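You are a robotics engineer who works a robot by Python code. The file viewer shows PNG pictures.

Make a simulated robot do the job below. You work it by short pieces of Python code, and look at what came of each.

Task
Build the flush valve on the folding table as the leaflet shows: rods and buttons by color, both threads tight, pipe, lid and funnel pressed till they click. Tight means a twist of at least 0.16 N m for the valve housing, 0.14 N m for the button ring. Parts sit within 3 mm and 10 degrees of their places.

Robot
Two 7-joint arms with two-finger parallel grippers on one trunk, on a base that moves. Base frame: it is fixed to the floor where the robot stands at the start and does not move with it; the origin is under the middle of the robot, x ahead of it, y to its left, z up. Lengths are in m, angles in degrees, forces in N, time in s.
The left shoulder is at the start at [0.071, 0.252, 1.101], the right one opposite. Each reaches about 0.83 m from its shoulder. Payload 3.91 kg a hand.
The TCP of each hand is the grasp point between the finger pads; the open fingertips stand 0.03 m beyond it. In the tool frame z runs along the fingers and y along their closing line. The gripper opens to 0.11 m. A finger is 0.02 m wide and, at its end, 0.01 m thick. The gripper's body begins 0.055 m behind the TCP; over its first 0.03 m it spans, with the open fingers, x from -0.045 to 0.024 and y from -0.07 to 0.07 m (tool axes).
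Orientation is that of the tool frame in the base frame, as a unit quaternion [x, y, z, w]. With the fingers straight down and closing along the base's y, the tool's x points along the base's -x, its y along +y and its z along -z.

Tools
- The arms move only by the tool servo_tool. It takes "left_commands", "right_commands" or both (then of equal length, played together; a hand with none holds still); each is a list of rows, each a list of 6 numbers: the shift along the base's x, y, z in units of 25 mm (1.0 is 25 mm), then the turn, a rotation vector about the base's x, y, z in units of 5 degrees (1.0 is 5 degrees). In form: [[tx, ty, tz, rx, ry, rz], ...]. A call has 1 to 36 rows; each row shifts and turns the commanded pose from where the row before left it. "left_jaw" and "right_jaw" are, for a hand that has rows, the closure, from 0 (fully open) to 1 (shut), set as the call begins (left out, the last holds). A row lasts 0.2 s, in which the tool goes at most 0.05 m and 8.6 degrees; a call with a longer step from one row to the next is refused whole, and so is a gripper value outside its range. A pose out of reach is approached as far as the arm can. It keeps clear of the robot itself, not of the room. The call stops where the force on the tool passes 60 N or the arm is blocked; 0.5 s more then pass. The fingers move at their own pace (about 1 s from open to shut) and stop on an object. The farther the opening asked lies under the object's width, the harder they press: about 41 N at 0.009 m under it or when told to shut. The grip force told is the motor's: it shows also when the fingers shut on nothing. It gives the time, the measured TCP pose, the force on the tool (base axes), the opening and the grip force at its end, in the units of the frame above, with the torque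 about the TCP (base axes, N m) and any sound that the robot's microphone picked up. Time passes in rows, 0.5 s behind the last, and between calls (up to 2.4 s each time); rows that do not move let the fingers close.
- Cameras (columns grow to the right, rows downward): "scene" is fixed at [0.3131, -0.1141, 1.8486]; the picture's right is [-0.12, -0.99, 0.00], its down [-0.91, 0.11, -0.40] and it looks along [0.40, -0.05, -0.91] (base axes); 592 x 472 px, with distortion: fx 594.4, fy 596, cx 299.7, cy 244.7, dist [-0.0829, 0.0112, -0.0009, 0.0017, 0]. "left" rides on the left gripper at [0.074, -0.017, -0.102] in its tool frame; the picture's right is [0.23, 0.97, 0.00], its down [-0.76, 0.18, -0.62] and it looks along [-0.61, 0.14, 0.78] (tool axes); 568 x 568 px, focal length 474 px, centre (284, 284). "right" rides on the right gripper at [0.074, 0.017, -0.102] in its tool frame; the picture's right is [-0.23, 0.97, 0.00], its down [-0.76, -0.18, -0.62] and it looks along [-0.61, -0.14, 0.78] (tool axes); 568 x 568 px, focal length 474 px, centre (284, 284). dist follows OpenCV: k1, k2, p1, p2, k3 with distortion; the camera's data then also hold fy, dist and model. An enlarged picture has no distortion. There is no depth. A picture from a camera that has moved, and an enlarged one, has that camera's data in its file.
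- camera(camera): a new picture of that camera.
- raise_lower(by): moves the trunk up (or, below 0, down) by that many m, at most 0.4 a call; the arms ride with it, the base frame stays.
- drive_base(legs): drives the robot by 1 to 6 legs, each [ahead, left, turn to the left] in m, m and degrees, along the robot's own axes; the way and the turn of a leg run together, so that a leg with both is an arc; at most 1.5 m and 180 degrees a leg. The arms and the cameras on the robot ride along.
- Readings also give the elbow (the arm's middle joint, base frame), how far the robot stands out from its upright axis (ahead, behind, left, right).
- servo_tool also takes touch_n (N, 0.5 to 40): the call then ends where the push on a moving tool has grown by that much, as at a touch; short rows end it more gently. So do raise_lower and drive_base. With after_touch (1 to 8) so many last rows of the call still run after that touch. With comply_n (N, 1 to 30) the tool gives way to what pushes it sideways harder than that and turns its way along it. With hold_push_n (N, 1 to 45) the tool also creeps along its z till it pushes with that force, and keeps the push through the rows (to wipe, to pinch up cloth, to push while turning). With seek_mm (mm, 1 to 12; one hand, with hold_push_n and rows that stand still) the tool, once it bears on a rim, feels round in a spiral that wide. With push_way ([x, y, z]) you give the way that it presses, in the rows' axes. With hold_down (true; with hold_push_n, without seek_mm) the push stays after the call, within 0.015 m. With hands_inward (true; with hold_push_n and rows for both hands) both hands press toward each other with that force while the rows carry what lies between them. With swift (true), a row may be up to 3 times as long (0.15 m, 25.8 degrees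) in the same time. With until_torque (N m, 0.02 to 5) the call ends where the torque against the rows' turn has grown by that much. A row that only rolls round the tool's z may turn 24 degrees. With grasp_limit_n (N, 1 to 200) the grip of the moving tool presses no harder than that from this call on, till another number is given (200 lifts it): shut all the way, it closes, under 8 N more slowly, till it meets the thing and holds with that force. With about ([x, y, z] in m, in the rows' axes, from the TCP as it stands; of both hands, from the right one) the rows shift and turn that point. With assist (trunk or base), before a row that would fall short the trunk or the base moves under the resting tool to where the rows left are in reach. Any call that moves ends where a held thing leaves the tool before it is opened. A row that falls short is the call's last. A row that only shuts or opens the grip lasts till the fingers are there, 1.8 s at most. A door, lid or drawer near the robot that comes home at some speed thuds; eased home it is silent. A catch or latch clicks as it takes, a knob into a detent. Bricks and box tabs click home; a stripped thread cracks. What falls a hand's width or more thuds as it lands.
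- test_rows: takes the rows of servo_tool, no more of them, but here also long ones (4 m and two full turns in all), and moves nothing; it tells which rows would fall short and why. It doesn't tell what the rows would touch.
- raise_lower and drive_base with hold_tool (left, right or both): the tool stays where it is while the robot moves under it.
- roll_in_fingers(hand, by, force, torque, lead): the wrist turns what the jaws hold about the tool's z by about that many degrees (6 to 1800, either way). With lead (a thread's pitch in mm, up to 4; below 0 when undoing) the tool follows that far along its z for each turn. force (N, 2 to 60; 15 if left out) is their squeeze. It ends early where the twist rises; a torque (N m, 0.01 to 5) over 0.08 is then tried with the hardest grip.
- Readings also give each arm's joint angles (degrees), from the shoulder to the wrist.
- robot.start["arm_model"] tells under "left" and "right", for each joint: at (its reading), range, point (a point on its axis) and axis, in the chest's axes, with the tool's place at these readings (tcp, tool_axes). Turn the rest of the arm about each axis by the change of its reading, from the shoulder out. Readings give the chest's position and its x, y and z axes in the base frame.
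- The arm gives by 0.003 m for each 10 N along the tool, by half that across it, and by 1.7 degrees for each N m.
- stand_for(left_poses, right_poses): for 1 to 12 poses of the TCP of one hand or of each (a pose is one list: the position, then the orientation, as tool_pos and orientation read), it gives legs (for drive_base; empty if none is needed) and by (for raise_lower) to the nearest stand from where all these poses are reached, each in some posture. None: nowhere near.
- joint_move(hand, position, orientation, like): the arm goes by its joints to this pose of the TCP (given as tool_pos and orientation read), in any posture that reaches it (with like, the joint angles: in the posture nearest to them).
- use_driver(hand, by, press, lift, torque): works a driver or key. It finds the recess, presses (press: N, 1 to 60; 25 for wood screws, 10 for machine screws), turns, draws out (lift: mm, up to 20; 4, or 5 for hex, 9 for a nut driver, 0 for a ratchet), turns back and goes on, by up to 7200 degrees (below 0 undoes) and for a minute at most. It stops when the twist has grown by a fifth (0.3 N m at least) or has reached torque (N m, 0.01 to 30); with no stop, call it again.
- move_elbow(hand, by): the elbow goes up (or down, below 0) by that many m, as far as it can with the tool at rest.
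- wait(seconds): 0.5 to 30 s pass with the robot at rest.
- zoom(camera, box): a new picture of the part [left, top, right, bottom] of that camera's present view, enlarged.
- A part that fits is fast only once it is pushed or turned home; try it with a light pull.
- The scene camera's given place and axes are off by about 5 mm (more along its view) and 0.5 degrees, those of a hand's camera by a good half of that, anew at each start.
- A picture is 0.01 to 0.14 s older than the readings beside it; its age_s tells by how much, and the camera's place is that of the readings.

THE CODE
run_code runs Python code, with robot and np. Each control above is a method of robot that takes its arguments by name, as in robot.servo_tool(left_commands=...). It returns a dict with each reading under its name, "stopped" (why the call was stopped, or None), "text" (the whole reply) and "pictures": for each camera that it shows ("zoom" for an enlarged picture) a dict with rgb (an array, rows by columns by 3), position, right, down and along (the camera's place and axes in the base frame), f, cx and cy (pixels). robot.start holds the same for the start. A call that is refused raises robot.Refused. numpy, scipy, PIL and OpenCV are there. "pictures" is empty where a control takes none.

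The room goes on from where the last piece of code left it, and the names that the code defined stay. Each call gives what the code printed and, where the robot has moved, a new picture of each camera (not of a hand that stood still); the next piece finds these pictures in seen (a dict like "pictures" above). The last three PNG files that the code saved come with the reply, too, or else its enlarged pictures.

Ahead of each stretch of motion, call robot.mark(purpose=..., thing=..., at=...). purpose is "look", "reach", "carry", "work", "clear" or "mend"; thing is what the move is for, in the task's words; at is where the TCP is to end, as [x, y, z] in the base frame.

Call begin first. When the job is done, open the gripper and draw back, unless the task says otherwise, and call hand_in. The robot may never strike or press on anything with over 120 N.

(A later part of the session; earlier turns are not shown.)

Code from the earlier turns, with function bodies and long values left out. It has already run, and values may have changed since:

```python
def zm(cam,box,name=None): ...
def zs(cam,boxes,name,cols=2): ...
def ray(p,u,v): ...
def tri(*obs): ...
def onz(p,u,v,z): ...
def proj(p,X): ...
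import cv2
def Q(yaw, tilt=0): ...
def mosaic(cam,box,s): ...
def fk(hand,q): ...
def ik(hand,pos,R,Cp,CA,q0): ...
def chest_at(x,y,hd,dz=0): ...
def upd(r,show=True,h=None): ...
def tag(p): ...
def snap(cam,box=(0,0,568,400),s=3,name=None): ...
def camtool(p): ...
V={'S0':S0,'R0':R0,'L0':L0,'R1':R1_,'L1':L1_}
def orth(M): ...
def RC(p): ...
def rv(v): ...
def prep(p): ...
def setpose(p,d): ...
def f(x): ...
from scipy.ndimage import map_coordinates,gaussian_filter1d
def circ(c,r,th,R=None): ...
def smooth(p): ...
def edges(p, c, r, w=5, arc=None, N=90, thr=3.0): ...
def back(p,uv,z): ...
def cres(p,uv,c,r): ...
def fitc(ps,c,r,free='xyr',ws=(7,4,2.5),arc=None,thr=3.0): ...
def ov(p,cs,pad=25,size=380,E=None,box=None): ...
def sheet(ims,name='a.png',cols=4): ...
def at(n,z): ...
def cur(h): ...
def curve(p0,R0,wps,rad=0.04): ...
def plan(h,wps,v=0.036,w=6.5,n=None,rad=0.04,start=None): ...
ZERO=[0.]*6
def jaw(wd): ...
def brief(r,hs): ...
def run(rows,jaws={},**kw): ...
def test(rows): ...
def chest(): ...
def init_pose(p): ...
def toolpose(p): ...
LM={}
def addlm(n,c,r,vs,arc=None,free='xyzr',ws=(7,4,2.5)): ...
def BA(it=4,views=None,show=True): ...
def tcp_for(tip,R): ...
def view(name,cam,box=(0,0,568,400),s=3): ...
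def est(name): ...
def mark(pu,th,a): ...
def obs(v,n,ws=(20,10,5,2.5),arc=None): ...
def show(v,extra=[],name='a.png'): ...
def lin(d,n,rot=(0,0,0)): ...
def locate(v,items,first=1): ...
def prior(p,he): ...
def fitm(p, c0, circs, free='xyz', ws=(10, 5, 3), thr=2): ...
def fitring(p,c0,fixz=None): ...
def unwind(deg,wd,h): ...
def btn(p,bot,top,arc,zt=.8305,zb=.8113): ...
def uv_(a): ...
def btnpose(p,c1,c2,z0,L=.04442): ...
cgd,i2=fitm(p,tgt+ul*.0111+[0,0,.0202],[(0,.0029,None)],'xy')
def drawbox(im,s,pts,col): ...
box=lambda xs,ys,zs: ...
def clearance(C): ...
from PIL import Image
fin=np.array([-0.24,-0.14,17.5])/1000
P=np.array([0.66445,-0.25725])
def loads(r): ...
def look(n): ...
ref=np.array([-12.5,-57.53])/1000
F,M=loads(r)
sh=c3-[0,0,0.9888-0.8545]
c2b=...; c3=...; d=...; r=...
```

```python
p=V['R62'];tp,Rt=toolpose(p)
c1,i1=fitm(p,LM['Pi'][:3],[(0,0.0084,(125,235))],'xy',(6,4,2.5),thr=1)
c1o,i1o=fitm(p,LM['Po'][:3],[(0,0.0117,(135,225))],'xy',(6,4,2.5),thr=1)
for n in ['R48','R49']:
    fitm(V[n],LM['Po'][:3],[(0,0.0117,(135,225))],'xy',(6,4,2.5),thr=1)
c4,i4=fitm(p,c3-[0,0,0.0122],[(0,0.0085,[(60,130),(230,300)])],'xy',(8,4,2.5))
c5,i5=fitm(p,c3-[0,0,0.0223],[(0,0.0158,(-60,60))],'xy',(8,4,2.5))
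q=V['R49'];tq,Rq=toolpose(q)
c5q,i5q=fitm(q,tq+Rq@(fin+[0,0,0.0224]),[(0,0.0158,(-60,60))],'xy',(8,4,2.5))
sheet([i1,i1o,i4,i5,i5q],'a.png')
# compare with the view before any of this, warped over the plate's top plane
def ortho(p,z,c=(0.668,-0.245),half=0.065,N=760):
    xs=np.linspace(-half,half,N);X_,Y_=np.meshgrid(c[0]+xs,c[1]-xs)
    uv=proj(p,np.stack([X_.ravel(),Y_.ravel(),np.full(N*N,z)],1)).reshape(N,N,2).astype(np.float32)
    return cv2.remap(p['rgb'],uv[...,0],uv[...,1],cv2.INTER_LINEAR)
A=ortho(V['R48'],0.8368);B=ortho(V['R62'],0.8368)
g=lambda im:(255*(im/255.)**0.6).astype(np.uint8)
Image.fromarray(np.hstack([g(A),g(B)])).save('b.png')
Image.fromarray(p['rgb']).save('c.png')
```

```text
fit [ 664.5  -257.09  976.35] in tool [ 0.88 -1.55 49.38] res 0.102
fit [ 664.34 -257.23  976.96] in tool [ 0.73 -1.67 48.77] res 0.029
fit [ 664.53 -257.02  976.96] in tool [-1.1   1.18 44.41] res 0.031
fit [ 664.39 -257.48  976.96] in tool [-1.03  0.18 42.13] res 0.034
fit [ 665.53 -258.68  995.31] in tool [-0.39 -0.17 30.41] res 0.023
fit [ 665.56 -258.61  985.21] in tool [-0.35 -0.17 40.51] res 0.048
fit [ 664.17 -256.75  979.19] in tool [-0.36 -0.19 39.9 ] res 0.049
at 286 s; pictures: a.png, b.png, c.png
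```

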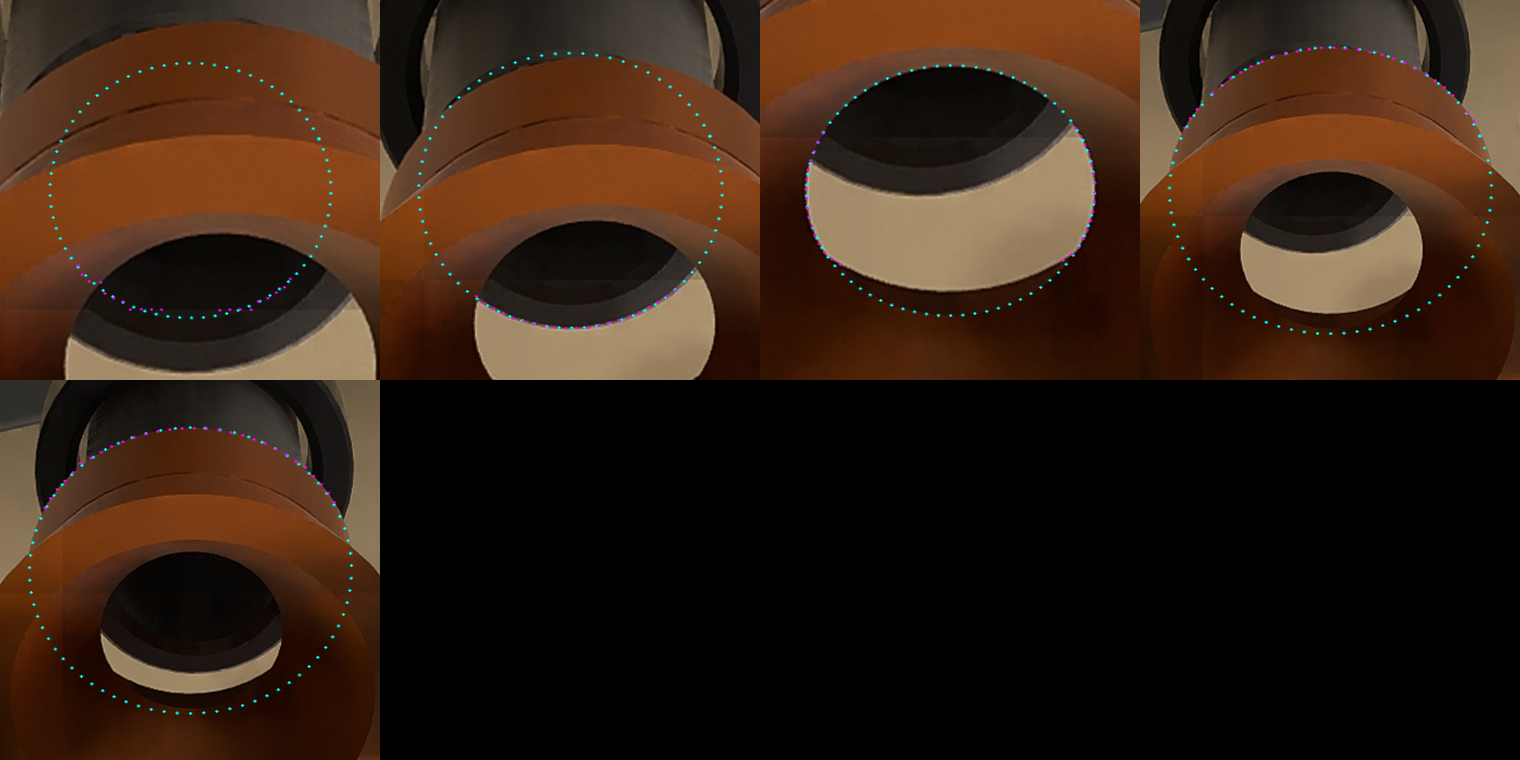

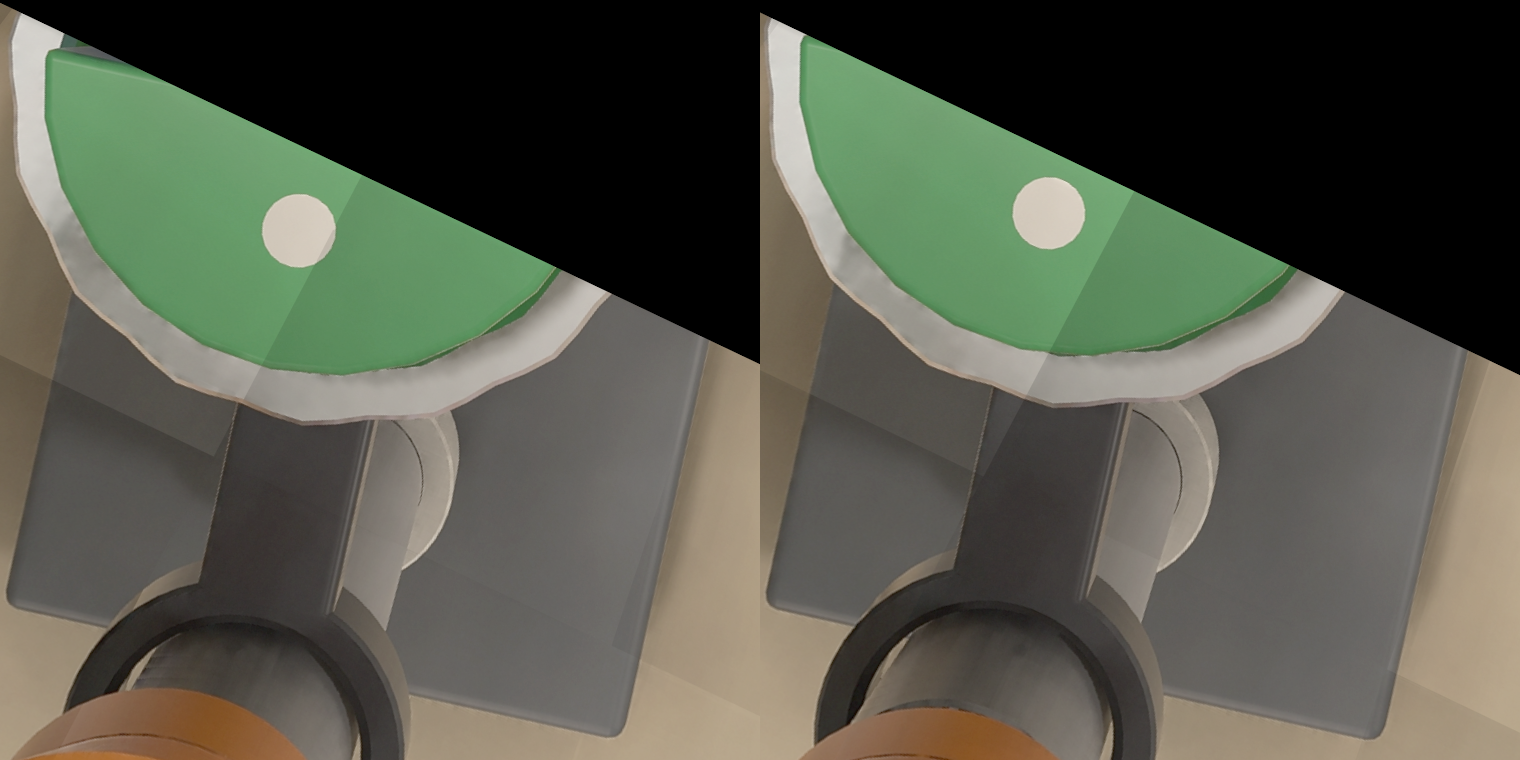

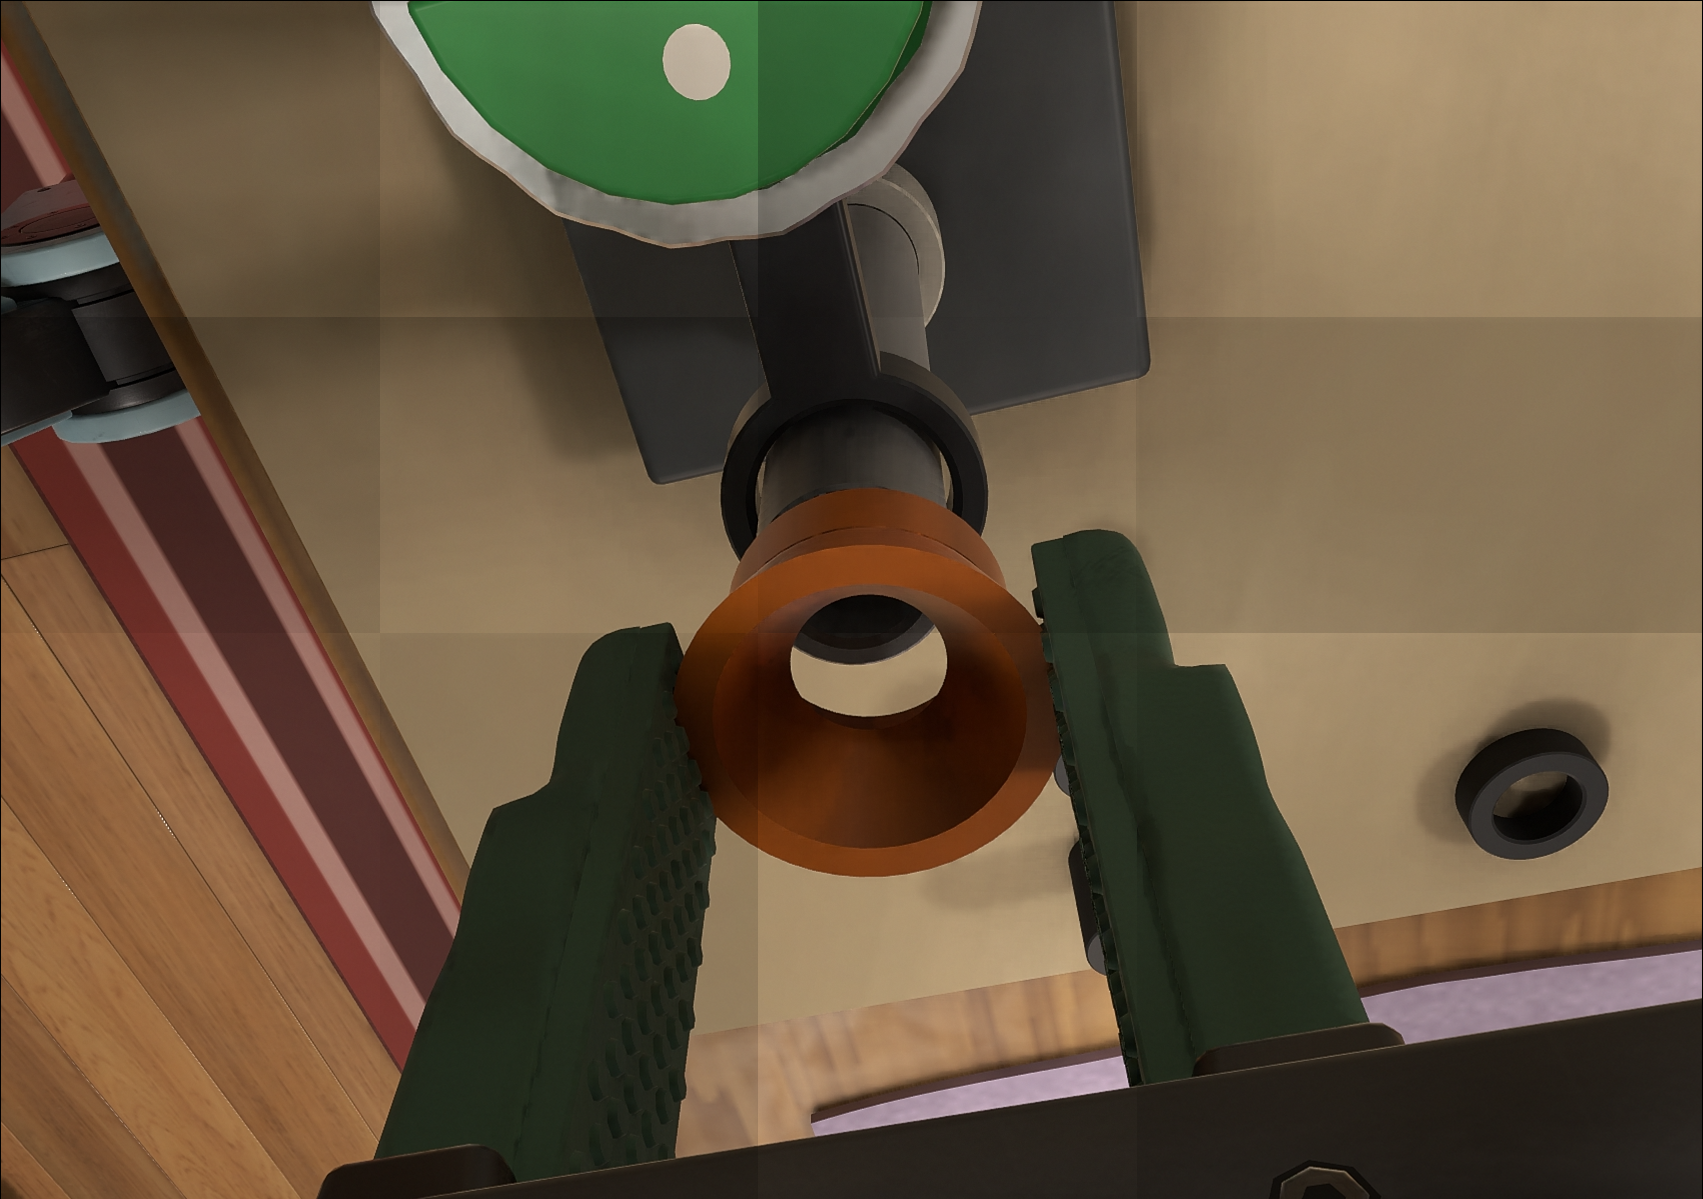

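```python
ims=[]
view('R62b','right');locate('R62b',['hold',('sock',(-110,-50))],1)
for n in ['R48','R49','R62','R62b']:
    p=V[n];print(n)
    a,i0=fitm(p,LM['Po'][:3],[(0,0.0117,(135,225))],'xy',(6,4,2.5),thr=1)
    b,i1=fitm(p,cgd,[(0,0.0029,None)],'xy',(10,5,2.5))
    c,i2=fitm(p,np.r_[P,0.9545],[(0,0.0175,[(75,105),(255,285)]),(-.008,.0175,[(35,70),(290,325)])],'xy',(8,4,2.5))
    print('   pipe-dot',((a-b)*1000).round(2)[:2],'pipe-ring',((a-c)*1000).round(2)[:2])
for n in ['R48','R49','R62','R59','R56','R61']:
    ims.append(g(ortho(V[n],0.8541,c=(0.672,-0.2565),half=0.011,N=500)))
Image.fromarray(np.vstack([np.hstack(ims[:3]),np.hstack(ims[3:])])).save('a.png')
```

```text
worst [(3.8, ('prior', 'R62b')), (0.2, ('R62b', 'hold')), (0.2, ('R62b', 'sock'))]
R62b tcp-reading mm [ 1.   -0.1   0.12] [-0.1  0.3 -0.1 -0.6  0.9 -0.1  0.3 -0.7  0.5]
R48
fit [ 664.53 -257.02  976.96] in tool [-1.1   1.18 44.41] res 0.031
fit [ 677.01 -199.68  993.9 ] in tool [57.6   1.34 27.5 ] res 0.042
fit [ 664.46 -257.42  954.5 ] in tool [-1.52  1.2  66.86] res 0.027
   pipe-dot [-12.48 -57.34] pipe-ring [0.06 0.4 ]
R49
fit [ 664.39 -257.48  976.96] in tool [-1.03  0.18 42.13] res 0.034
fit [ 676.81 -200.11  993.9 ] in tool [57.69  0.28 25.26] res 0.042
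fit [ 664.34 -257.83  954.5 ] in tool [-1.41  0.2  64.59] res 0.032
   pipe-dot [-12.42 -57.38] pipe-ring [0.05 0.35]
R62
fit [ 664.34 -257.23  976.96] in tool [ 0.73 -1.67 48.77] res 0.029
fit [ 676.9  -200.14  993.9 ] in tool [59.22 -1.41 31.99] res 0.044
fit [ 664.3  -257.79  954.5 ] in tool [ 0.1  -1.65 71.22] res 0.029
   pipe-dot [-12.56 -57.08] pipe-ring [0.05 0.56]
R62b
fit [ 664.34 -257.23  976.96] in tool [ 0.72 -1.68 48.77] res 0.028
fit [ 676.9  -200.14  993.9 ] in tool [59.22 -1.41 31.99] res 0.043
fit [ 664.29 -257.78  954.5 ] in tool [ 0.1  -1.65 71.22] res 0.031
   pipe-dot [-12.56 -57.09] pipe-ring [0.04 0.56]
at 286 s; pictures: a.png
```

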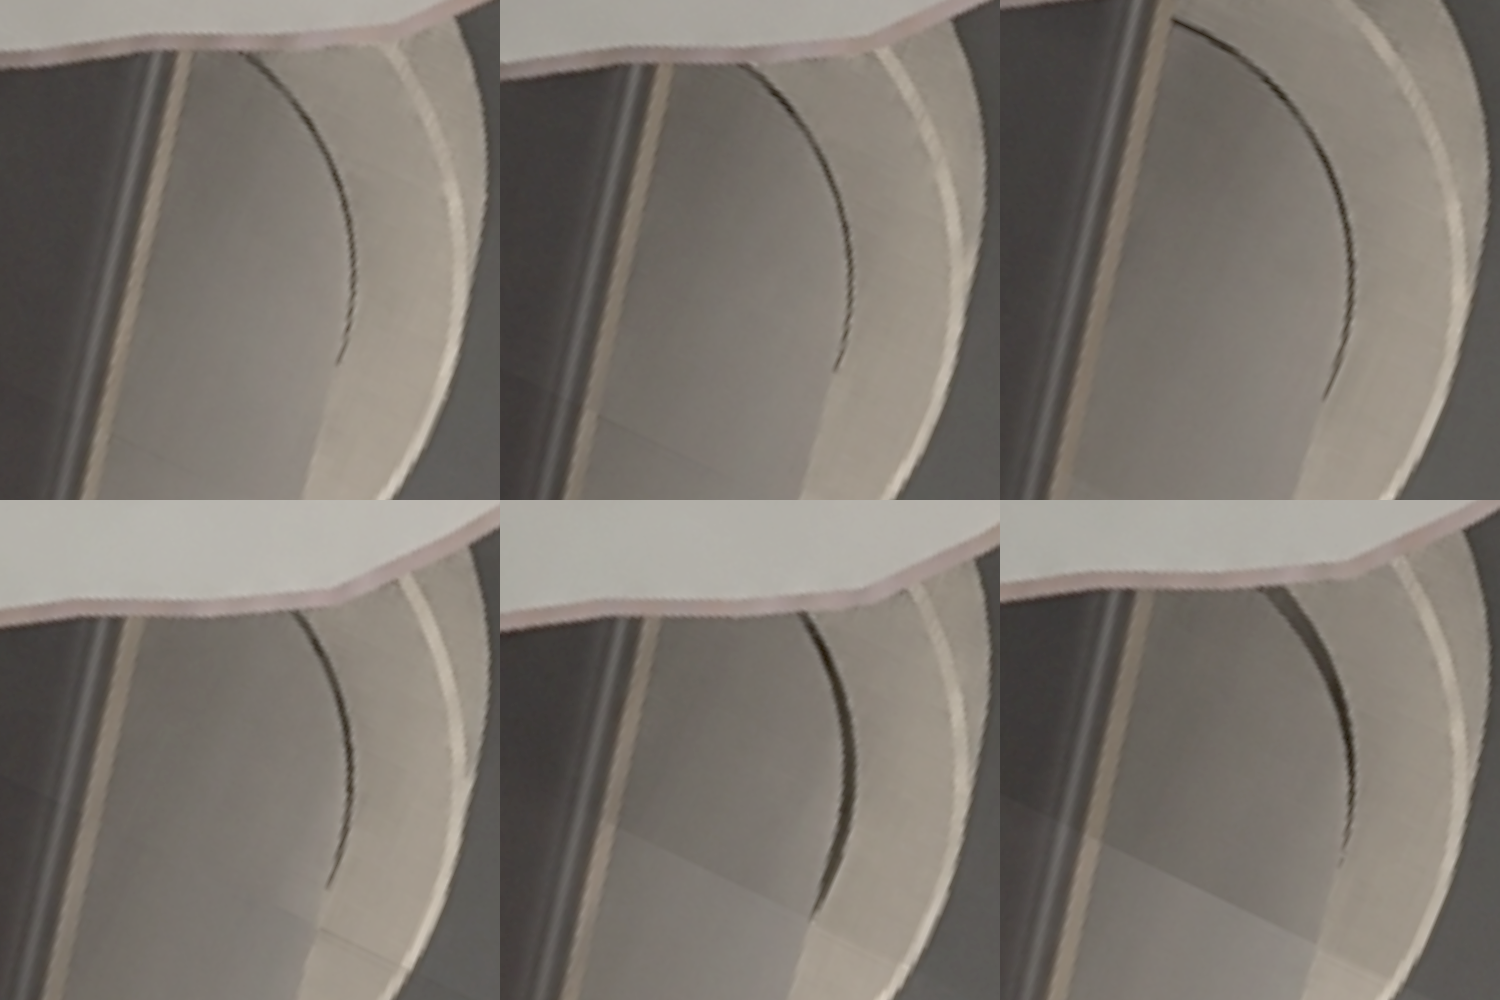

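```python
fin=np.array([-0.29,-0.14,18.2])/1000
mark('mend','funnel',[0.6647,-0.2572,1.007])
r=run({'right':lin([-.0009,.0008,-.005],2)})
c3,c2b=look('R63');d=ref-(c3-c2b)[:2];print('d',d*1000)
a,i0=fitm(V['R63'],LM['Po'][:3],[(0,0.0117,(135,225))],'xy',(6,4,2.5),thr=1);print('pipe-funnel',(a-c3)*1000)
if np.linalg.norm(d)<0.0009:
    dz=0.9889-c3[2]-0.0034
    r=run({'right':lin([d[0]*.6,d[1]*.6,-.002],1)+lin([0,0,dz+.002],7)},touch_n=7,comply_n=2);loads(r)
    c3,c2b=look('R64')
pz=zm('right',[265,55,345,135],'b.png')
pz=zm('right',[240,170,340,270])
Image.fromarray((255*(pz['rgb']/255.)**0.45).astype(np.uint8)).save('c.png')
```

```text
t 286.3 stopped: None | right joints allow a turn about the tool's z of: [200.0, -160.0]
  right [0.6654, -0.2576, 1.019] ypr [-102.18   -0.      0.  ] F [0.1, 0.4, 0.6] T [-0.02, -0.02, -0.02] w 0.037 g 33.4 q [134.  22. -89.  98. -76.  94. -14.]
   right joints allow a turn about the tool's z of [200.0, -160.0]
worst [(1.6, ('prior', 'R63')), (0.2, ('R63', 'hold')), (0.1, ('R63', 'sock'))]
R63 tcp-reading mm [0.51 0.11 0.09] [-0.1  0.   0.2 -0.4  0.5 -0.6  0.6 -0.1  0.2]
tcp [ 665.91 -257.49 1019.09]
fit [ 665.74 -257.65 1001.03] in tool [-0.2  -0.14 18.05] res 0.022
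fit [ 677.08 -199.86  993.9 ] in tool [58.69 -1.23 25.17] res 0.041
funnel - dot [-11.34 -57.79   7.13]
d [-1.1607  0.2628]
fit [ 664.55 -257.02  976.96] in tool [ 0.17 -1.43 42.13] res 0.036
pipe-funnel [ -1.1864   0.6282 -24.0794]
at 286 s; pictures: scene, right, b.png, c.png
```

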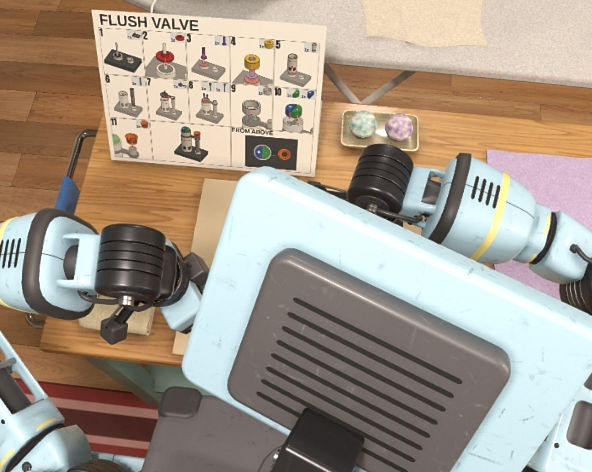

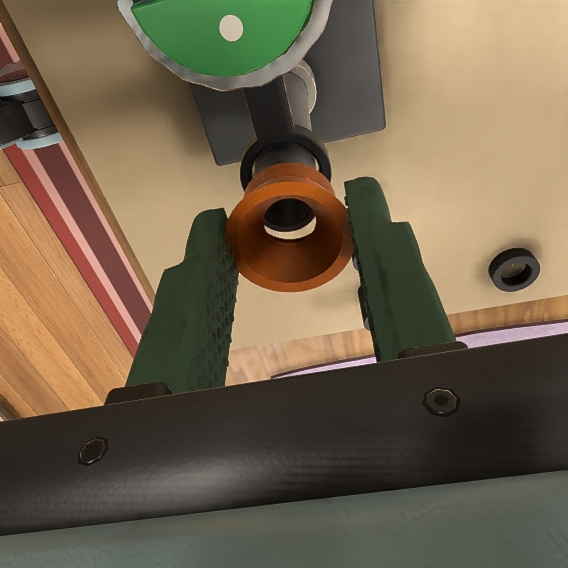

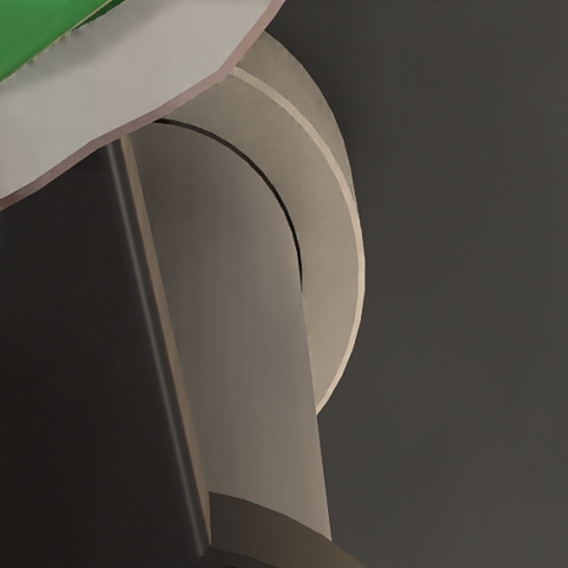

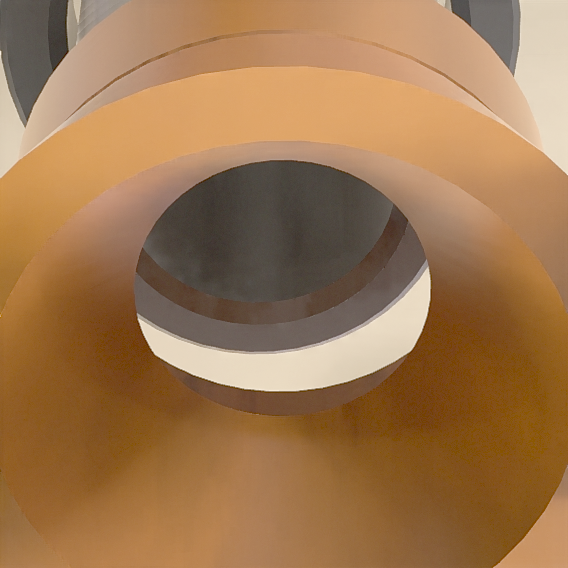

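```python
r=run({'right':lin([-.0010,.0002,-.001],1)})
c3,c2b=look('R64');d=ref-(c3-c2b)[:2];print('d',d*1000)
a,i0=fitm(V['R64'],LM['Po'][:3],[(0,0.0117,(150,210))],'xy',(6,4,2.5),thr=1);print('pipe-funnel',(a-c3)*1000)
if np.linalg.norm(d)<0.0008:
    dz=0.9889-c3[2]-0.0034
    r=run({'right':lin([d[0]*.6,d[1]*.6,-.002],1)+lin([0,0,dz+.002],7)},touch_n=7,comply_n=2);loads(r)
    c3,c2b=look('R65')
pz=zm('right',[265,55,345,135],'b.png')
pz=zm('right',[240,170,340,270])
Image.fromarray((255*(pz['rgb']/255.)**0.45).astype(np.uint8)).save('c.png')
```

```text
t 286.7 stopped: None | right joints allow a turn about the tool's z of: [200.0, -160.0]
  right [0.6645, -0.2563, 1.0192] ypr [-102.18   -0.      0.  ] F [-0.5, 0.5, -0.2] T [-0.04, -0.04, 0.01] w 0.037 g 33.5 q [134.  22. -89.  98. -76.  94. -14.]
   right joints allow a turn about the tool's z of [200.0, -160.0]
worst [(1.5, ('prior', 'R64')), (0.2, ('R64', 'hold')), (0.1, ('R64', 'sock'))]
R64 tcp-reading mm [ 0.51 -0.32  0.08] [ 0.5 -0.2  0.1  0.3 -0.  -0.4 -0.5  0.  -0.3]
tcp [ 665.01 -256.62 1019.28]
fit [ 664.84 -256.79 1001.17] in tool [-0.23 -0.14 18.11] res 0.025
fit [ 677.03 -199.82  993.9 ] in tool [58.03 -0.23 25.43] res 0.039
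funnel - dot [-12.19 -56.97   7.27]
d [-0.306  -0.5564]
fit [ 664.4  -257.06  976.96] in tool [-0.6  -0.51 42.32] res 0.035
pipe-funnel [ -0.4362  -0.2671 -24.2131]
t 289.0 stopped: stopped in row 8 (right hand): the force on the tool changed by as much as was asked; the commanded pose now lies on the row's line, as far along as the tool got | right joints allow a turn about the tool's z of: [190.0, -160.0] / heard: snap / stopped in row 8 (right hand): the force on the tool changed by as much as was asked; the commanded pose now lies on the row's line, as far along as the tool got
  right [0.6635, -0.2573, 1.0064] ypr [-102.18   -0.09    0.07] F [-0.1, -0.2, -0.1] T [-0.01, 0.0, 0.02] w 0.037 g 34.0 q [133.  22. -90.  99. -77.  93. -13.]
   right joints allow a turn about the tool's z of [190.0, -160.0]
   F [-0.1 -0.2 -0.1] M at socket [ 0.021 -0.015  0.02 ]
worst [(4.1, ('prior', 'R65')), (0.1, ('R65', 'hold')), (0.0, ('R65', 'sock'))]
R65 tcp-reading mm [0.92 0.04 0.15] [-0.5  0.  -0.1 -1.4  0.3 -0.2  0.6 -0.1  0.3]
tcp [ 664.42 -257.26 1006.55]
fit [ 664.3  -257.38  988.57] in tool [-0.15 -0.11 17.98] res 0.02
fit [ 677.03 -199.89  993.9 ] in tool [58.73  0.2  12.69] res 0.053
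funnel - dot [-12.73 -57.49  -5.33]
at 289 s; pictures: scene, right, b.png, c.png
```

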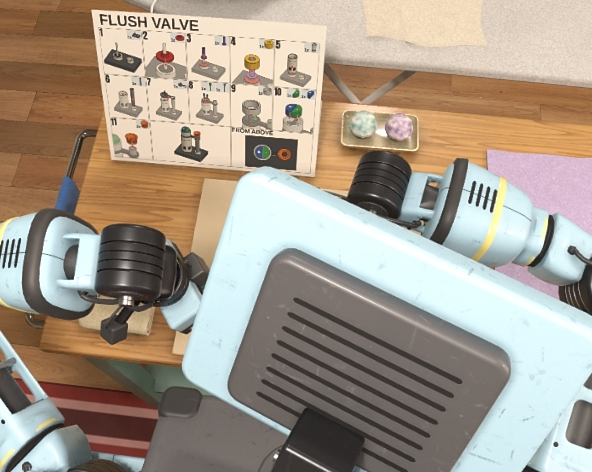

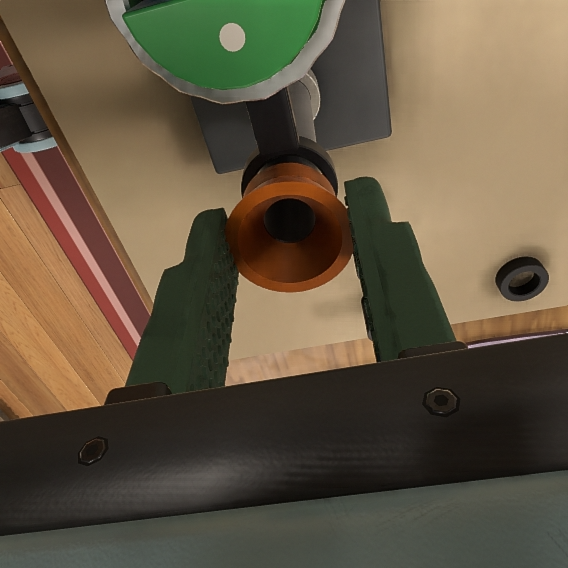

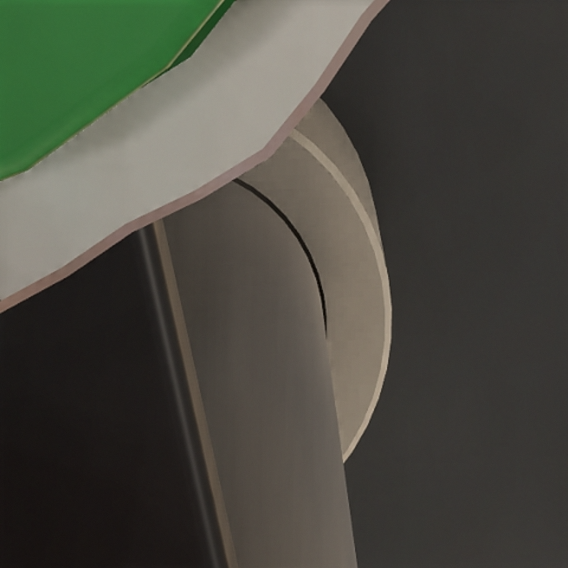

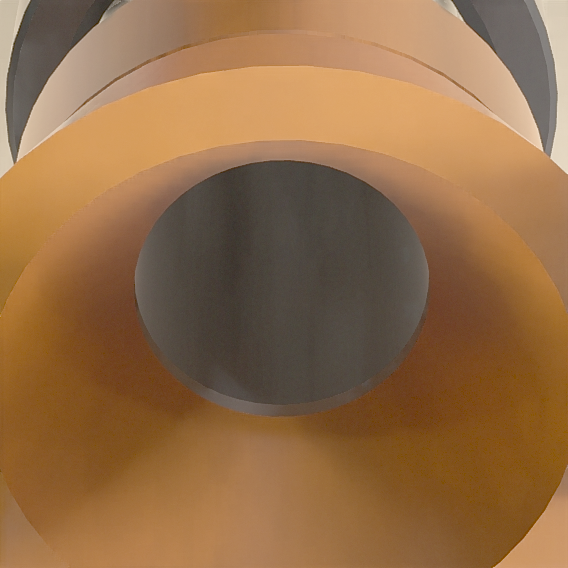

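```python
mark('clear','funnel',[0.6645,-0.2573,1.0064])
r=run({'right':[ZERO]},{'right':jaw(0.062)})
c3,c2b=look('R66')
def footline(n):
    p=V[n];out=[]
    for a in (-5,10,25,40):
        rs=np.arange(0.0105,0.0185,0.00002);prof=0
        for da in np.linspace(-5,5,21):
            t=np.radians(a+da);pts=np.c_[LM['sock'][0]+rs*np.cos(t),LM['sock'][1]+rs*np.sin(t),np.full(len(rs),LM['sock'][2])]
            uv=proj(p,pts);prof=prof+map_coordinates(p['rgb'][:,:,1].astype(float),uv[:,::-1].T,order=1)/21
        base=np.median(prof[(rs>.0105)&(rs<.0110)]);m=(rs>.011)&(rs<.0132)
        out.append(np.clip(base-prof[m],0,None).sum()/base*0.02)
    return np.round(out,3)
for n,s in [('R50','latched'),('R55','latched'),('R60','latched'),('R65','now, gripped'),('R66','now, free'),('R52','loose'),('R54','loose'),('R56','loose'),('R59','loose'),('R61','loose')]:
    print(n,s,footline(n))
ims=[g(ortho(V[n],0.8541,c=(0.672,-0.2565),half=0.011,N=500)) for n in ['R50','R60','R66','R54','R56','R61']]
Image.fromarray(np.vstack([np.hstack(ims[:3]),np.hstack(ims[3:])])).save('a.png')
```

```text
t 289.5 stopped: None | right joints allow a turn about the tool's z of: [190.0, -160.0]
  right [0.6635, -0.2573, 1.0064] ypr [-102.18   -0.09    0.07] F [0.4, 0.5, -0.3] T [0.0, 0.0, 0.02] w 0.0621 g 0.1 q [133.  22. -90.  99. -77.  93. -13.]
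   right_mean force [0.04, -0.45, 0.12]
   right joints allow a turn about the tool's z of [190.0, -160.0]
worst [(328.7, ('R66', 'hold')), (4.0, ('prior', 'R66')), (0.2, ('R66', 'sock'))]
R66 tcp-reading mm [ 0.83 -0.06  0.11] [-0.6  0.  -0.5 -1.4  0.  -0.1  0.5  0.  -0.2]
tcp [ 664.33 -257.36 1006.51]
fit [ 664.26 -257.61  988.54] in tool [-0.27 -0.05 17.97] res 0.01
fit [ 677.07 -200.04  993.9 ] in tool [58.72  0.29 12.63] res 0.052
funnel - dot [-12.81 -57.58  -5.36]
R50 latched [0.083 0.131 0.121 0.   ]
R55 latched [0.101 0.148 0.155 0.   ]
R60 latched [0.07  0.13  0.162 0.   ]
R65 now, gripped [0.149 0.174 0.135 0.   ]
R66 now, free [0.163 0.187 0.139 0.   ]
R52 loose [0. 0. 0. 0.]
R54 loose [0. 0. 0. 0.]
R56 loose [0.389 0.336 0.321 0.   ]
R59 loose [0.147 0.206 0.202 0.   ]
R61 loose [0.141 0.332 0.412 0.267]
at 290 s; pictures: scene, right, a.png
```

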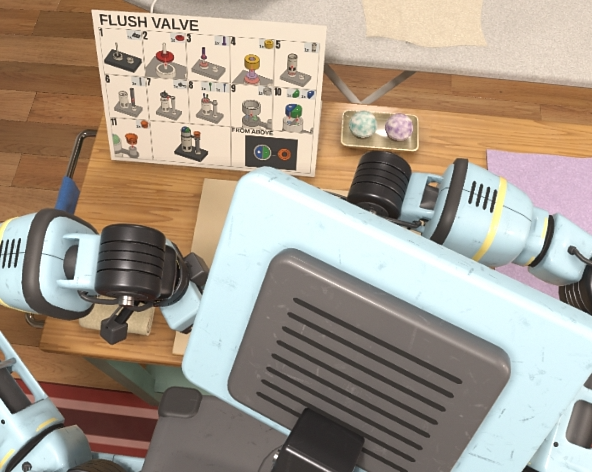

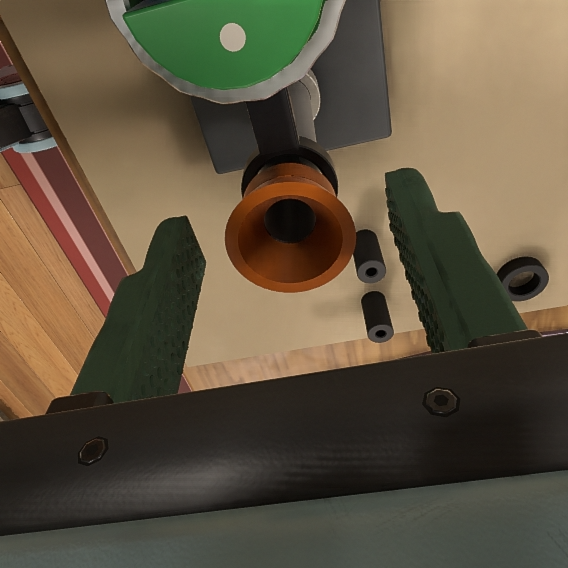

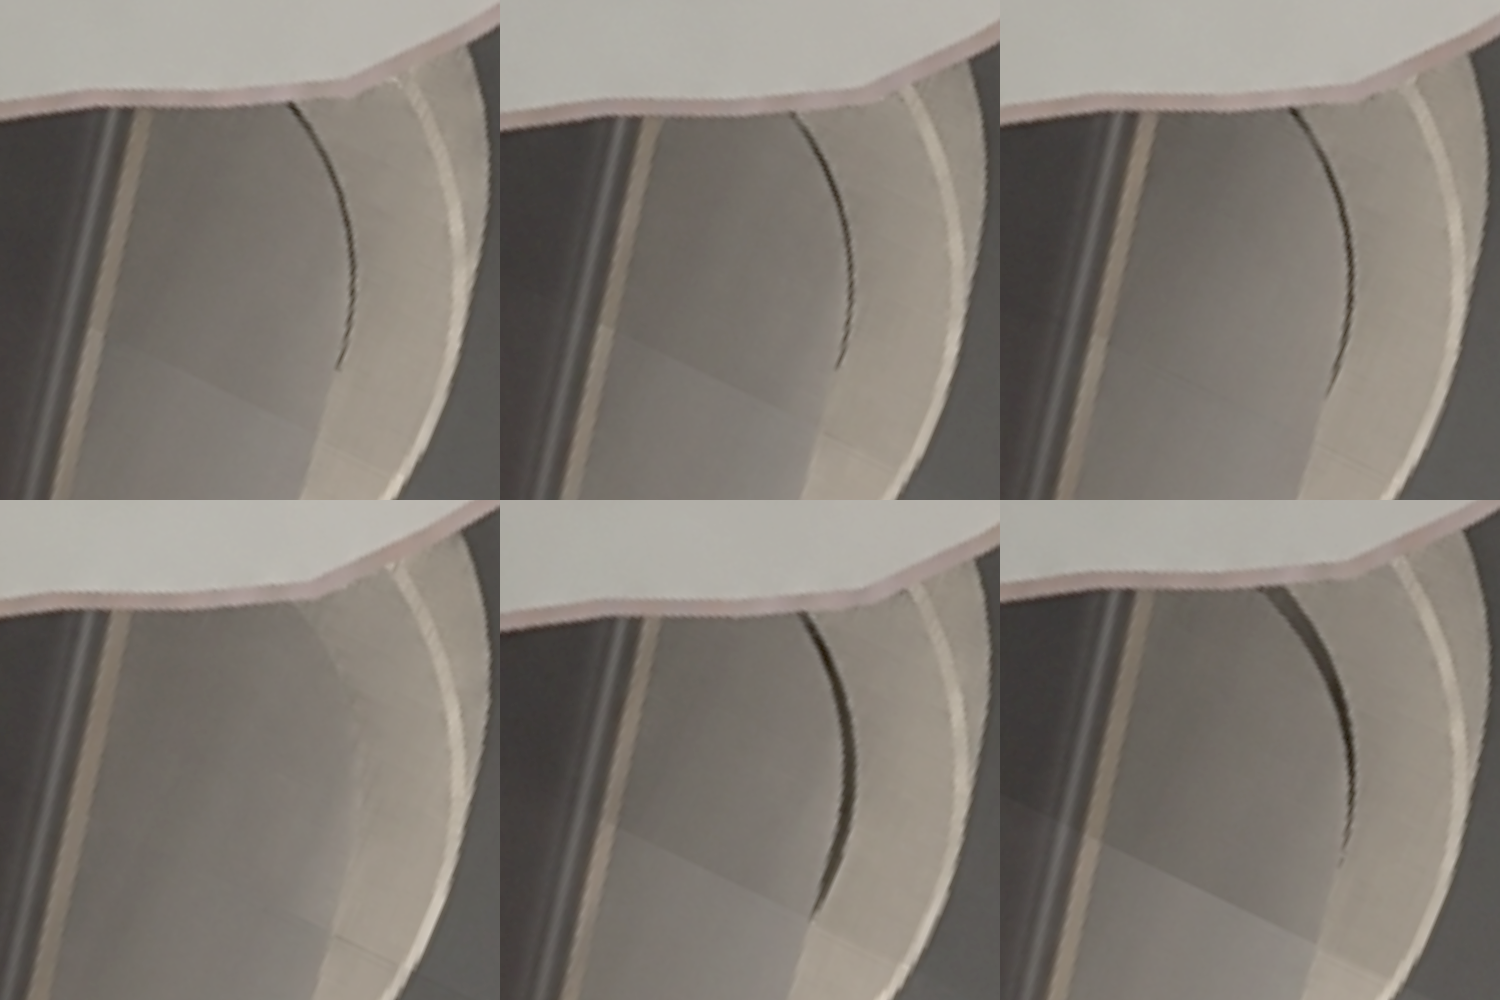

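```python
for n in ['R47','R48','R49','R62','R62b','R63','R64','R65','R66']: print(n,footline(n))
import io,contextlib
ims=[]
for n in ['R50','R55','R60','R61','R65','R66']:
    p=V[n];tp,Rt=toolpose(p)
    with contextlib.redirect_stdout(io.StringIO()):
        a,_=fitm(p,tp+Rt@fin,[(0,0.020,[(-60,60),(130,240)])],'xyz',(8,4,2.5))
        b,_=fitm(p,cgd,[(0,0.0029,None)],'xy',(10,5,2.5))
        t,_=fitm(p,a-[0,0,0.0122],[(0,0.0085,(-100,100))],'xy',(8,4,2.5))
    print(n,'rim-dot',((a-b)*1000).round(2),'throat-dot',((t-b)*1000).round(2))
    im=ortho(p,t[2],c=t[:2],half=0.0105,N=500)
    ims.append((255*np.clip(im/110.,0,1)**0.55).astype(np.uint8))
Image.fromarray(np.vstack([np.hstack(ims[:3]),np.hstack(ims[3:])])).save('a.png')
```

```text
R47 [0.085 0.124 0.135 0.142]
R48 [0.075 0.131 0.134 0.099]
R49 [0.091 0.138 0.139 0.177]
R62 [0.158 0.18  0.185 0.15 ]
R62b [0.159 0.181 0.186 0.158]
R63 [0.154 0.178 0.171 0.112]
R64 [0.148 0.177 0.188 0.117]
R65 [0.149 0.174 0.135 0.   ]
R66 [0.163 0.187 0.139 0.   ]
R50 rim-dot [-12.48 -57.53  -4.96] throat-dot [-12.57 -57.69 -17.16]
R55 rim-dot [-12.62 -57.51  -4.52] throat-dot [-12.66 -57.65 -16.72]
R60 rim-dot [-12.46 -57.44  -5.1 ] throat-dot [-12.53 -57.59 -17.3 ]
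R61 rim-dot [-12.57 -58.29  -4.88] throat-dot [-12.64 -58.44 -17.08]
R65 rim-dot [-12.73 -57.47  -5.31] throat-dot [-12.8  -57.63 -17.51]
R66 rim-dot [-12.82 -57.56  -5.35] throat-dot [-12.88 -57.72 -17.55]
at 290 s; pictures: a.png
```

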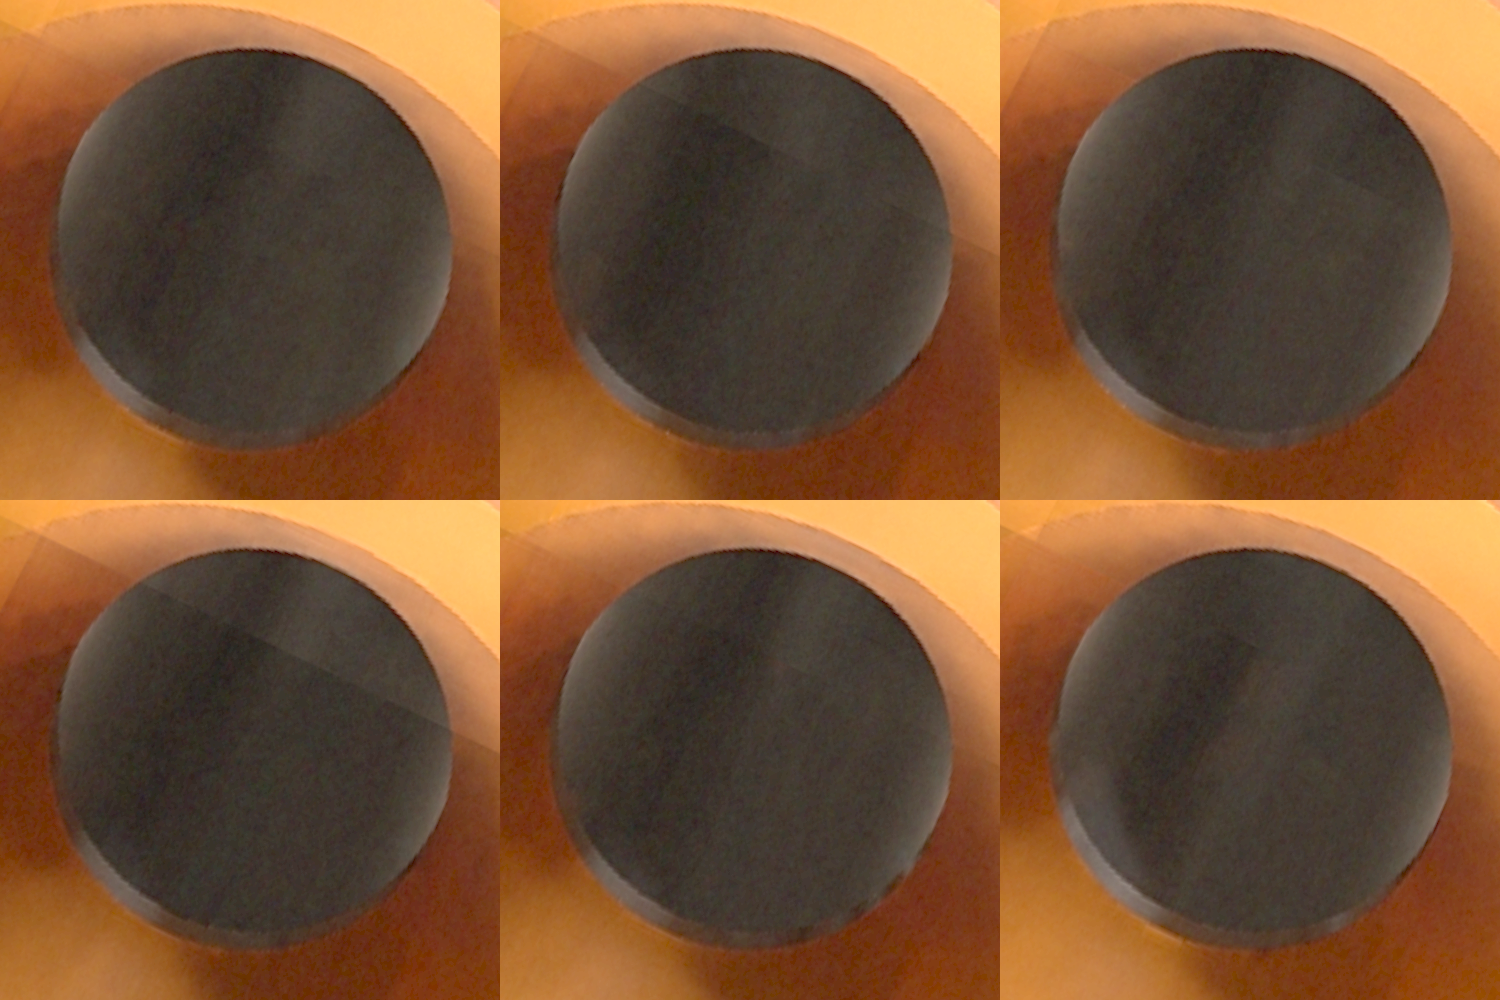

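```python
mark('mend','pipe',[0.6646,-0.2573,1.0062])
r=run({'right':[ZERO]},{'right':jaw(0.029)})
r=run({'right':lin([.0001,-.0001,-.002],1)+lin([0,0,-.004],3)+[ZERO]*3});loads(r)
c3,c2b=look('R67');print(footline('R67'))
pz=zm('right',[265,55,345,135],'b.png')
```

```text
t 290.6 stopped: None | right joints allow a turn about the tool's z of: [190.0, -160.0]
  right [0.6635, -0.2573, 1.0064] ypr [-102.18   -0.09    0.07] F [0.2, 0.8, 0.1] T [0.0, 0.0, 0.0] w 0.0368 g 36.6 q [133.  22. -90.  99. -77.  93. -13.]
   right_mean force [0.15, -0.08, -0.21]
   right joints allow a turn about the tool's z of [190.0, -160.0]
t 292.1 stopped: None | right joints allow a turn about the tool's z of: [190.0, -160.0]
  right [0.6635, -0.2572, 1.0064] ypr [-102.09   -0.12    0.39] F [-0.4, -1.1, 9.9] T [-0.04, 0.01, -0.02] w 0.0368 g 37.0 q [133.  22. -90.  99. -77.  93. -13.]
   right_mean force [-0.31, -0.91, 10.49]
   right joints allow a turn about the tool's z of [190.0, -160.0]
   F [-0.31 -0.91 10.49] M at socket [ 0.099 -0.037 -0.02 ]
worst [(6.0, ('prior', 'R67')), (0.6, ('R67', 'sock')), (0.2, ('R67', 'hold'))]
R67 tcp-reading mm [ 0.62 -0.35  0.31] [ 0.5  0.6 -0.6  1.   1.  -1.  -0.2 -1.   0.2]
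tcp [ 664.12 -257.55 1006.71]
fit [ 664.06 -257.7   988.66] in tool [-0.21 -0.13 18.05] res 0.024
fit [ 676.72 -200.26  993.9 ] in tool [58.62  0.19 12.97] res 0.048
funnel - dot [-12.66 -57.43  -5.24]
[0.139 0.178 0.16  0.   ]
at 292 s; pictures: scene, right, b.png
```

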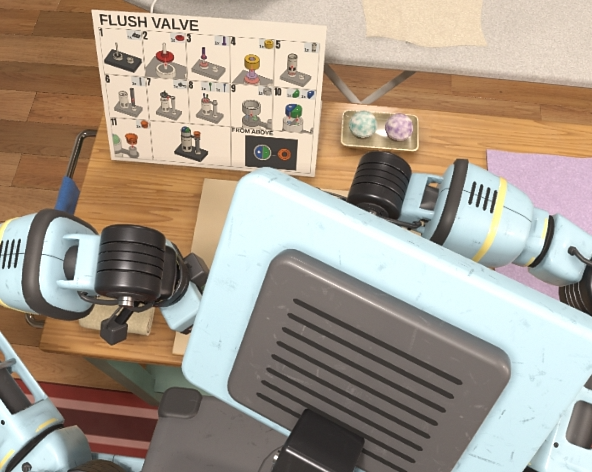

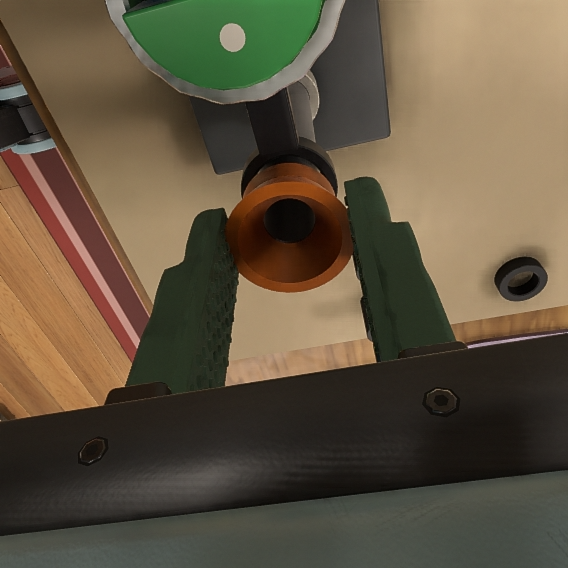

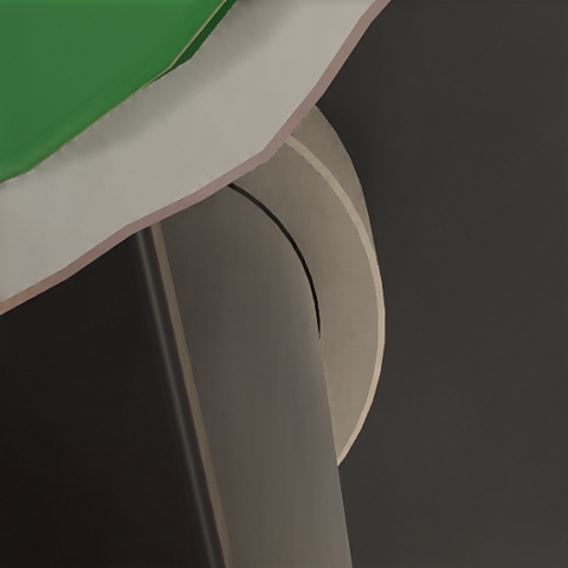

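```python
r=run({'right':lin([0,-.0003,-.0035],3)+[ZERO]*3});loads(r)
c3,c2b=look('R68');print(footline('R68'))
pz=zm('right',[265,55,345,135],'b.png')
```

```text
t 293.4 stopped: None | right joints allow a turn about the tool's z of: [190.0, -160.0]
  right [0.6634, -0.2572, 1.0063] ypr [-102.18   -0.12    0.39] F [-0.2, -1.6, 18.3] T [-0.04, 0.04, 0.03] w 0.037 g 36.2 q [133.  22. -90.  99. -77.  93. -13.]
   right_mean force [0.13, -1.49, 18.76]
   right joints allow a turn about the tool's z of [190.0, -160.0]
   F [ 0.13 -1.49 18.76] M at socket [0.188 0.06  0.03 ]
worst [(4.5, ('prior', 'R68')), (0.2, ('R68', 'sock')), (0.1, ('R68', 'hold'))]
R68 tcp-reading mm [0.94 0.17 0.34] [ 0.2 -0.3  0.5  1.  -0.9 -0.5 -0.4 -0.4 -0.4]
tcp [ 664.34 -257.03 1006.64]
fit [ 664.32 -257.13  988.75] in tool [-0.15 -0.13 17.89] res 0.023
fit [ 677.04 -199.78  993.9 ] in tool [58.61  0.28 12.9 ] res 0.039
funnel - dot [-12.71 -57.36  -5.15]
[0.135 0.166 0.165 0.   ]
at 293 s; pictures: scene, b.png
```

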